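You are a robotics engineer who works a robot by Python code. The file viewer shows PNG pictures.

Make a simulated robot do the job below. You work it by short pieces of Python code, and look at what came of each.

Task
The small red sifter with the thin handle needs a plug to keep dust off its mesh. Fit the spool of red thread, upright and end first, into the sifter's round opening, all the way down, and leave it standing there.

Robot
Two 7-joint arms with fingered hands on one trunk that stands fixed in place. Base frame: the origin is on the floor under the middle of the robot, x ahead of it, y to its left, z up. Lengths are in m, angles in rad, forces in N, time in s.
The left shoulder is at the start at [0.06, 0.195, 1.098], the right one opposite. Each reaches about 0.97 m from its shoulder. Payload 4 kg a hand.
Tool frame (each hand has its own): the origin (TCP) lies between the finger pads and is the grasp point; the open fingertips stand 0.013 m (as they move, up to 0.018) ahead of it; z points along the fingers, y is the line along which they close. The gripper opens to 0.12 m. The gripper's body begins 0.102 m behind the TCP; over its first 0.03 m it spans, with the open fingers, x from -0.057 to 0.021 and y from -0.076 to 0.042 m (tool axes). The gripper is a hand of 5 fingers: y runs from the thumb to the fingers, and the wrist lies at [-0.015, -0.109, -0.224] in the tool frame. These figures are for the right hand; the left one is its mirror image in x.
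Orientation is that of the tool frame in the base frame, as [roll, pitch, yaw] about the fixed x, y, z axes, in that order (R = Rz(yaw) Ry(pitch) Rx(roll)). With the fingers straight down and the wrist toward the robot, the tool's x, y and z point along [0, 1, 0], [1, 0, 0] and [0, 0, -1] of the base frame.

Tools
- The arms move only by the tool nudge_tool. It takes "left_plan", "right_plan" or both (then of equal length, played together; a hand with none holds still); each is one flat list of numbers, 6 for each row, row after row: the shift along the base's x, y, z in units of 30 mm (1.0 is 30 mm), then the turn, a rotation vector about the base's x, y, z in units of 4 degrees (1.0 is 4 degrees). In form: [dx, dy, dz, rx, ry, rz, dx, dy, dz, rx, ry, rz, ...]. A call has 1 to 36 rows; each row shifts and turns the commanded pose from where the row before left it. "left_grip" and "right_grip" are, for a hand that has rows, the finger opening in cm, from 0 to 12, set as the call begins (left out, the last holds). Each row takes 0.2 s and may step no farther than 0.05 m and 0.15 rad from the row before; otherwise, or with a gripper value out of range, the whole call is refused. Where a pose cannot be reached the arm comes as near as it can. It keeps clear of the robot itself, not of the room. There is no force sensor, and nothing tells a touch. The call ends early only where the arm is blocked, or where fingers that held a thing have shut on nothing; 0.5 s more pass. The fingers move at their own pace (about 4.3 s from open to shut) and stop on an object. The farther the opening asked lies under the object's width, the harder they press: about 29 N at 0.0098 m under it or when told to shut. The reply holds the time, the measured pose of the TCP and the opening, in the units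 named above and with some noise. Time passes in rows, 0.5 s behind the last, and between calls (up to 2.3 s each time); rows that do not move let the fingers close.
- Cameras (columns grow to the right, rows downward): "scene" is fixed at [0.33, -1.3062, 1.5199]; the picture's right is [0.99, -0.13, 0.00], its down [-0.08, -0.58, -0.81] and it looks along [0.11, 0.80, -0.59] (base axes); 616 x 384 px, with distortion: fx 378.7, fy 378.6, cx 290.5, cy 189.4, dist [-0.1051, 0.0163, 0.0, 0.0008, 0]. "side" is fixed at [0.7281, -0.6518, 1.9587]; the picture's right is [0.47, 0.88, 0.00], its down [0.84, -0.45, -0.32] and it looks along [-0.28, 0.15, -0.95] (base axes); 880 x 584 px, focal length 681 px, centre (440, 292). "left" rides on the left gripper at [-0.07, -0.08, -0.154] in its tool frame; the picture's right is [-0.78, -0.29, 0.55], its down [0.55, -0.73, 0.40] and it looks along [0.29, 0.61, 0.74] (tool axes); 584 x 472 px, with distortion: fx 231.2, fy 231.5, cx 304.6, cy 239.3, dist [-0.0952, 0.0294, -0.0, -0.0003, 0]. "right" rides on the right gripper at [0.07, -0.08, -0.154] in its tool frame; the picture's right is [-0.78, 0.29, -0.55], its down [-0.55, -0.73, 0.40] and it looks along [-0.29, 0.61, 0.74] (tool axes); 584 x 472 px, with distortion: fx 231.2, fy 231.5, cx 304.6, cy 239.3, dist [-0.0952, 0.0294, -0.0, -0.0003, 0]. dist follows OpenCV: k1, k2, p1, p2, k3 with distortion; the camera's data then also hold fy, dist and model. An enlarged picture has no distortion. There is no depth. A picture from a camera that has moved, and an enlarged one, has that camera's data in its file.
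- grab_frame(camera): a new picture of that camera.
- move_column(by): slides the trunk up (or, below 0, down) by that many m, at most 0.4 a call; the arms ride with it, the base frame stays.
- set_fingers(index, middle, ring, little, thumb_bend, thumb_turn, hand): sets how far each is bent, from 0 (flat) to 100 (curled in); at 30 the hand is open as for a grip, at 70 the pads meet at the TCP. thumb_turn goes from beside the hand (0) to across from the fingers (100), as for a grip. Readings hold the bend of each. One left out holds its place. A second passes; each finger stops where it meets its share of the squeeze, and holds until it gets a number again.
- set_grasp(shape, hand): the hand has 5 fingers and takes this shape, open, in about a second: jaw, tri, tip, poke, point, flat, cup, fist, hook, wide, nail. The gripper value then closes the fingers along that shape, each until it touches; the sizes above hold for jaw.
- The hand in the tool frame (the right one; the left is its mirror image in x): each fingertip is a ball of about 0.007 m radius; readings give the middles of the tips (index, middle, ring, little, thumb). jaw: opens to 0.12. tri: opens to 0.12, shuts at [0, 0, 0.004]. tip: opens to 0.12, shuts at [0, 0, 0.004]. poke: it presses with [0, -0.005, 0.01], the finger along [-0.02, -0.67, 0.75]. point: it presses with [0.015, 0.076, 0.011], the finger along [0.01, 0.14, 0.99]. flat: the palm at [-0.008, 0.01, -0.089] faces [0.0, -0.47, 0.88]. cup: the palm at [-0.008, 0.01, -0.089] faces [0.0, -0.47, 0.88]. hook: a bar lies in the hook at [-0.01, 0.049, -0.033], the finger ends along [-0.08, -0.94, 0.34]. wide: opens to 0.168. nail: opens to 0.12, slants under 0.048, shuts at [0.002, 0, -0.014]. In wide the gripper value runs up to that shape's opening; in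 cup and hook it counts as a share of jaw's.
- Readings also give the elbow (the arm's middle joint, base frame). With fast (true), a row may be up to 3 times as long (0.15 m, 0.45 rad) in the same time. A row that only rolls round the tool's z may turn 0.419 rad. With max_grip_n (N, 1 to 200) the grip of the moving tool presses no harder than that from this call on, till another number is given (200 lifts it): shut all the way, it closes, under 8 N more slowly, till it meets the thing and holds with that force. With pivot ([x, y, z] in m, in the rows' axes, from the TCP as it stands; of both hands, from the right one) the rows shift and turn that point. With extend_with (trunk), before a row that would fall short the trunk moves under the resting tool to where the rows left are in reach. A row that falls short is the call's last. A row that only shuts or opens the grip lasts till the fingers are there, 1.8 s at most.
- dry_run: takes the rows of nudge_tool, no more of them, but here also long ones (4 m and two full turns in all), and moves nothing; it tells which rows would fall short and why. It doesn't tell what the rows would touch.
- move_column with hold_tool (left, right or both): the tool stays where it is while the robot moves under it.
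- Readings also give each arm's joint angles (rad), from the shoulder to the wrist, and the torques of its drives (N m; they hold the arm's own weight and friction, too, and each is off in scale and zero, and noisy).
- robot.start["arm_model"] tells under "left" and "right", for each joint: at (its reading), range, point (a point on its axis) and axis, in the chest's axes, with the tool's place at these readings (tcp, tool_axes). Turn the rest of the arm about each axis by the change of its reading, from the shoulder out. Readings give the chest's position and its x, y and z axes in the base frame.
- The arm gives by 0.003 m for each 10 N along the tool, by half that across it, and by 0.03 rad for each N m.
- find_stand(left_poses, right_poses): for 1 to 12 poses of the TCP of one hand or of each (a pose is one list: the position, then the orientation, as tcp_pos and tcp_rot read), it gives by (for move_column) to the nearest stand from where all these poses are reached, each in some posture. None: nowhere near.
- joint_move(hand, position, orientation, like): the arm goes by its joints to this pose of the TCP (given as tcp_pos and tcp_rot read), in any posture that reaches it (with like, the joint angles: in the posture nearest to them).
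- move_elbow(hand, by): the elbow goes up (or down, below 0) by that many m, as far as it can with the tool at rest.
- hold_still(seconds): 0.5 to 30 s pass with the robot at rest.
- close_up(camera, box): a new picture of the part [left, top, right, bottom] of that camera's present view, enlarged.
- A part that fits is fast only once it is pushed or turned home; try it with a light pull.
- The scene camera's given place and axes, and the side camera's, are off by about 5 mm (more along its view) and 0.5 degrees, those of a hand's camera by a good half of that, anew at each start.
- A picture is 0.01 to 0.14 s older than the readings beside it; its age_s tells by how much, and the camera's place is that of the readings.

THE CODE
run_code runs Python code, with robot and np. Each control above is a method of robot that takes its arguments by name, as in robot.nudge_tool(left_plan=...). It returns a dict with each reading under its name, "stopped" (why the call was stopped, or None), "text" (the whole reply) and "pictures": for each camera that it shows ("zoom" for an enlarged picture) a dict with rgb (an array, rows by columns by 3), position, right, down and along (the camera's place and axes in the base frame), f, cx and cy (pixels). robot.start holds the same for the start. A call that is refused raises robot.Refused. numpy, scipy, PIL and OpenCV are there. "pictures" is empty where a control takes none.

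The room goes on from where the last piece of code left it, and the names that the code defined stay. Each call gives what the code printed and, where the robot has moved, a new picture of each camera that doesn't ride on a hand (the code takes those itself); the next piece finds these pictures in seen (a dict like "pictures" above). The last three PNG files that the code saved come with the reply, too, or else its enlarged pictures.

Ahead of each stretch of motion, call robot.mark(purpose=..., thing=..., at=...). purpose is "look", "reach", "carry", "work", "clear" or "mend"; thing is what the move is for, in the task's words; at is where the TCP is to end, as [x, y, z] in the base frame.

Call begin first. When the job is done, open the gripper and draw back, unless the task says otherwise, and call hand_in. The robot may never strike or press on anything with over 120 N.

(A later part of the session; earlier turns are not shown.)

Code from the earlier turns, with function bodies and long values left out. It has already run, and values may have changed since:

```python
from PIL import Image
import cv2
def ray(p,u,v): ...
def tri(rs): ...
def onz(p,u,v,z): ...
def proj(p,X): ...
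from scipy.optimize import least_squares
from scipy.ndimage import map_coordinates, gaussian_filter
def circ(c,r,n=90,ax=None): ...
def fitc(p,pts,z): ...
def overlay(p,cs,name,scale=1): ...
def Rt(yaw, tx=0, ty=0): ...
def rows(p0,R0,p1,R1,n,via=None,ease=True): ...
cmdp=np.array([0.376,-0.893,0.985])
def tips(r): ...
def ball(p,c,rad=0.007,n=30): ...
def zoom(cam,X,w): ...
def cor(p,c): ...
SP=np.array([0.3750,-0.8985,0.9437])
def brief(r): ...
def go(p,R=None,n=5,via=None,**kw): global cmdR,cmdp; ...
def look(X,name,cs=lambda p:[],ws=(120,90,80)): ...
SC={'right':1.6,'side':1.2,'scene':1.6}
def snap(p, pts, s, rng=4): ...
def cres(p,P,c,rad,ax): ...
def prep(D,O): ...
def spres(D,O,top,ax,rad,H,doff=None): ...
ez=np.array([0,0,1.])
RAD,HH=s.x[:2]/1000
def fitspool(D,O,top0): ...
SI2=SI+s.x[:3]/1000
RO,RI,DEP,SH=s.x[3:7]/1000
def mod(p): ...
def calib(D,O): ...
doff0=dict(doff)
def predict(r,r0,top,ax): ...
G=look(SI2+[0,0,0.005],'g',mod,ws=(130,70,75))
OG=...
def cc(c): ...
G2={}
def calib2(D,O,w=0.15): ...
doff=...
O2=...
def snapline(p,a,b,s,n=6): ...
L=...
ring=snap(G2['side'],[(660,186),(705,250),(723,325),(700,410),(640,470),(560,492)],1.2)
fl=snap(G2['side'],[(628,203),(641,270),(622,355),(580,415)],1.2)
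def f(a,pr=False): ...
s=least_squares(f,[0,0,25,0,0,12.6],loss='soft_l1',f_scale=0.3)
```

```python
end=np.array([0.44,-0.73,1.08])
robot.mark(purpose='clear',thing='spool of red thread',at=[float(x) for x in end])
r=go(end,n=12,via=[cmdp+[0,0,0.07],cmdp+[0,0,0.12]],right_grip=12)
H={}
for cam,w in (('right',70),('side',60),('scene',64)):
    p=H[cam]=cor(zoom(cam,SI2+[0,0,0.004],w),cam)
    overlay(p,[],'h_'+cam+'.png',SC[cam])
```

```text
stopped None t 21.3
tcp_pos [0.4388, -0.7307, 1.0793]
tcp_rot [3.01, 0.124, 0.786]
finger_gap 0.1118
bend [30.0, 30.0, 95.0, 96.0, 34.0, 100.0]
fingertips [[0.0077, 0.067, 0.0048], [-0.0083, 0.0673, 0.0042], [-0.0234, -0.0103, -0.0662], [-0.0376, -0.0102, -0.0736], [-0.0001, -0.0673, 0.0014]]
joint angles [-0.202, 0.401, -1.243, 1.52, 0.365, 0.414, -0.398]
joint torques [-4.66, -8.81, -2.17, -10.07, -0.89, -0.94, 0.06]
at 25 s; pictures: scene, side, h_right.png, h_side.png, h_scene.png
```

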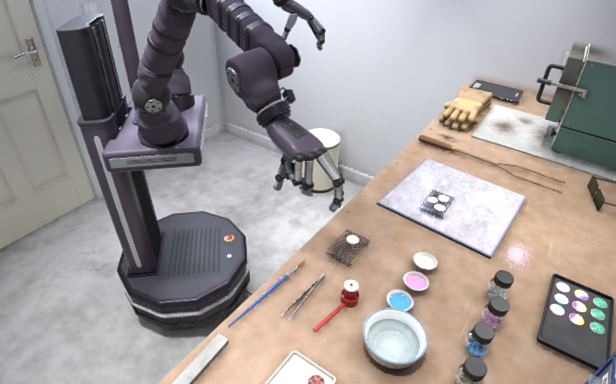

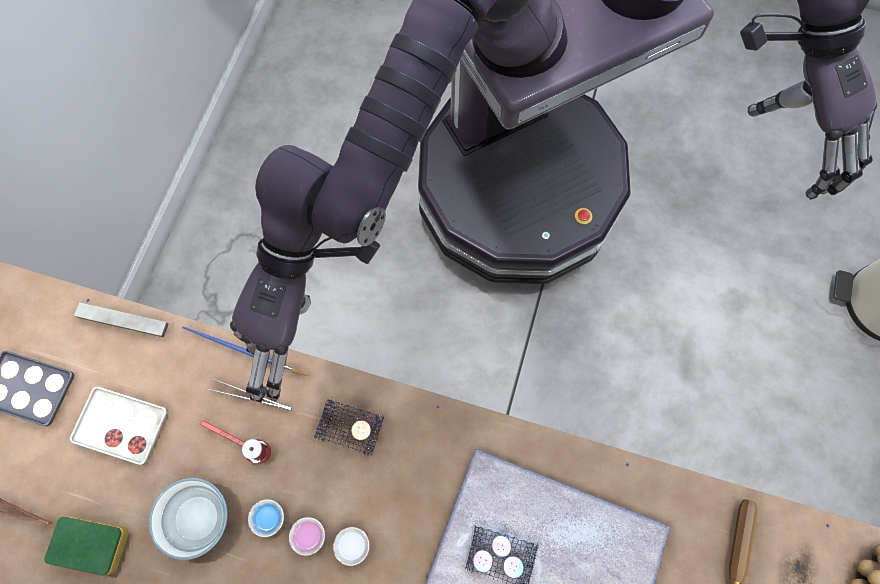

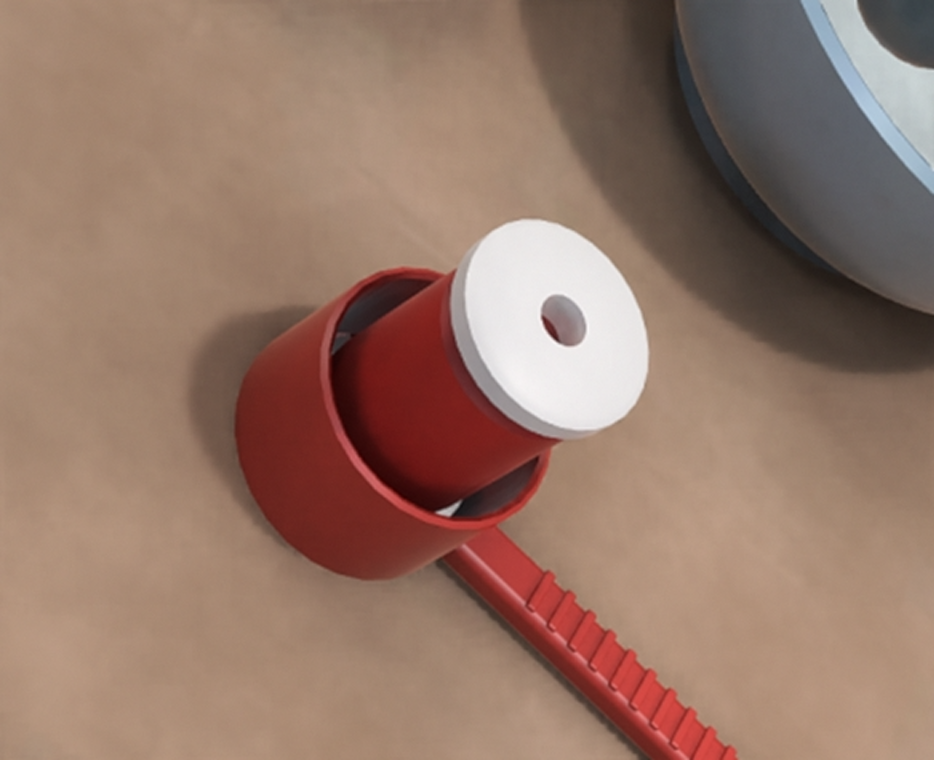

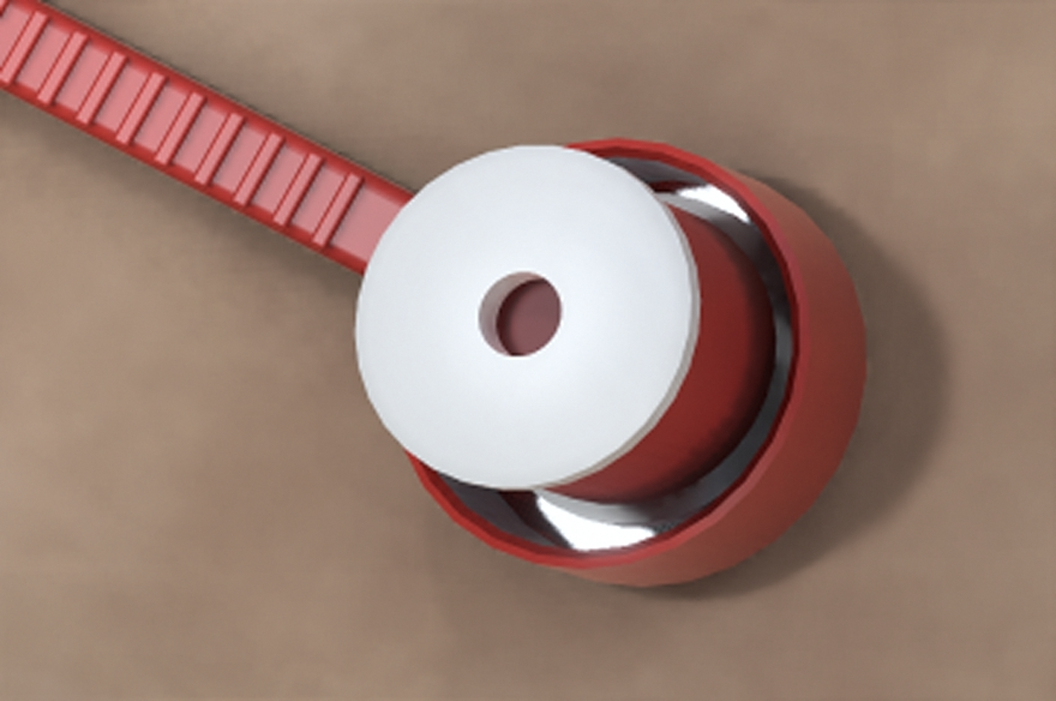

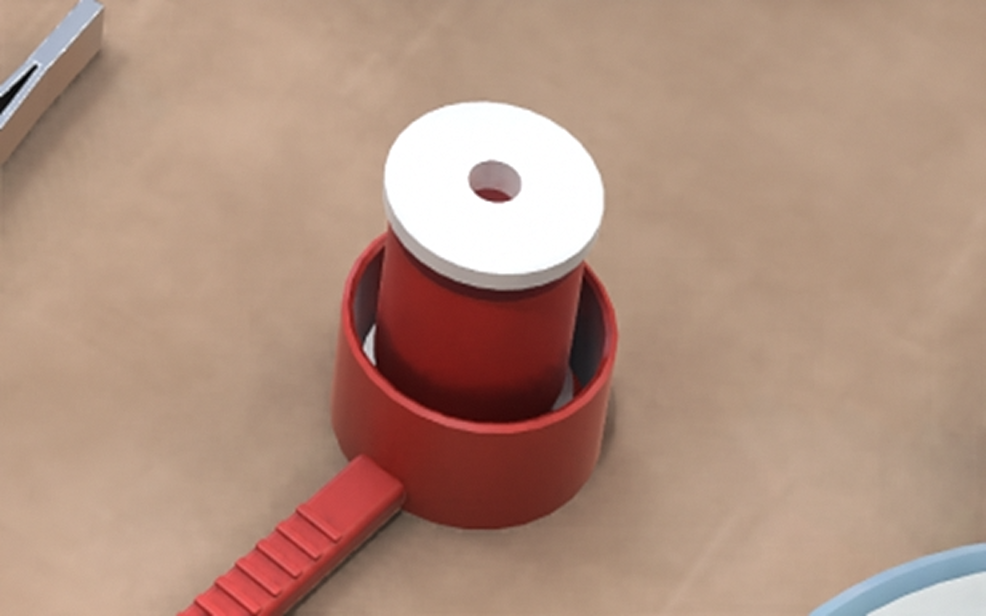

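```python
def un(p,c):
    q=dict(p);q['position']=p['position']+doff0[c];return q
def px(u,v,c): return (u+.5)/SC[c]-.5,(v+.5)/SC[c]-.5
t,e=tri([ray(un(H['side'],'side'),*px(519.5,314,'side')),ray(un(H['scene'],'scene'),*px(495,181.5,'scene'))])
print(t,e,t-SI2,'bottom above bench',t[2]-SP[2])
for z in (0.920,0.9216):
    print(fitc(un(H['side'],'side'),[px(*q,'side') for q in [(620,138),(680,148),(410,460),(450,520),(510,555)]],z),
      fitc(un(H['scene'],'scene'),[px(*q,'scene') for q in [(342,305),(360,260),(618,335),(605,290)]],z))
```

```text
[ 0.51201297 -0.85266721  0.94886677] [np.float64(0.0003198014562223889), np.float64(0.0003198014562224724)] [-0.00052651  0.00017195  0.02725311] bottom above bench 0.005166767114881288
(array([ 0.5119, -0.8532,  0.018 ]), np.float64(0.00015)) (array([ 0.5132, -0.8525,  0.018 ]), np.float64(7e-05))
(array([ 0.5122, -0.8529,  0.0179]), np.float64(0.00015)) (array([ 0.5127, -0.8537,  0.018 ]), np.float64(7e-05))
at 25 s; pictures: none, as the robot has not moved
```

```python
def edge_line(p,a,b,s,n=14):
    a=(np.array(a)+.5)/s-.5;b=(np.array(b)+.5)/s-.5;d=(b-a)/np.linalg.norm(b-a);nn=np.array([-d[1],d[0]])
    im=gaussian_filter(p['rgb'].astype(float),(1,1,0));red=im[...,0]-im[...,1];t=np.arange(-4,4.01,.1);out=[]
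    for q in np.linspace(a,b,n):
        v=map_coordinates(red,[q[1]+t*nn[1],q[0]+t*nn[0]],order=3);out.append(q+nn*t[np.abs(np.gradient(v)).argmax()])
    return out
L={'right':edge_line(H['right'],(362,331),(432,285),1.6)+edge_line(H['right'],(472,494),(528,460),1.6),
   'scene':edge_line(H['scene'],(383,258),(377,318),1.6)+edge_line(H['scene'],(581,285),(570,358),1.6)}
LG={'right':edge_line(G2['right'],(305,283),(405,234),1.6)+edge_line(G2['right'],(400,544),(490,511),1.6),
   'scene':edge_line(G2['scene'],(353,225),(343,315),1.6)+edge_line(G2['scene'],(606,262),(595,345),1.6)}
N=[]
for DD,LL in ((H,L),(G2,LG)):
  for c,P in LL.items():
    for part in (P[:14],P[14:]):
        ds=np.array([ray(DD[c],*q)[1] for q in part]);n=np.linalg.svd(ds)[2][-1];n*=np.sign(n[0]);N.append(n);print(c,n.round(3),np.degrees(np.arcsin(n[2])).round(2))
a=np.linalg.svd(np.array(N))[2][-1];a*=np.sign(a[2]);print(a,np.degrees(np.arccos(a[2])))
```

```text
right [0.937 0.349 0.007] 0.39
right [0.965 0.264 0.002] 0.1
scene [ 0.94  -0.341  0.002] 0.09
scene [ 0.922 -0.387  0.004] 0.23
right [0.989 0.146 0.006] 0.34
right [ 0.999 -0.04   0.001] 0.08
scene [ 0.936 -0.353 -0.009] -0.51
scene [ 0.921 -0.389  0.002] 0.12
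[-0.00265202 -0.00758979  0.99996768] 0.46065038527961266
at 25 s; pictures: none, as the robot has not moved
```

Request:
hand_in()

```text
Handed in.
```

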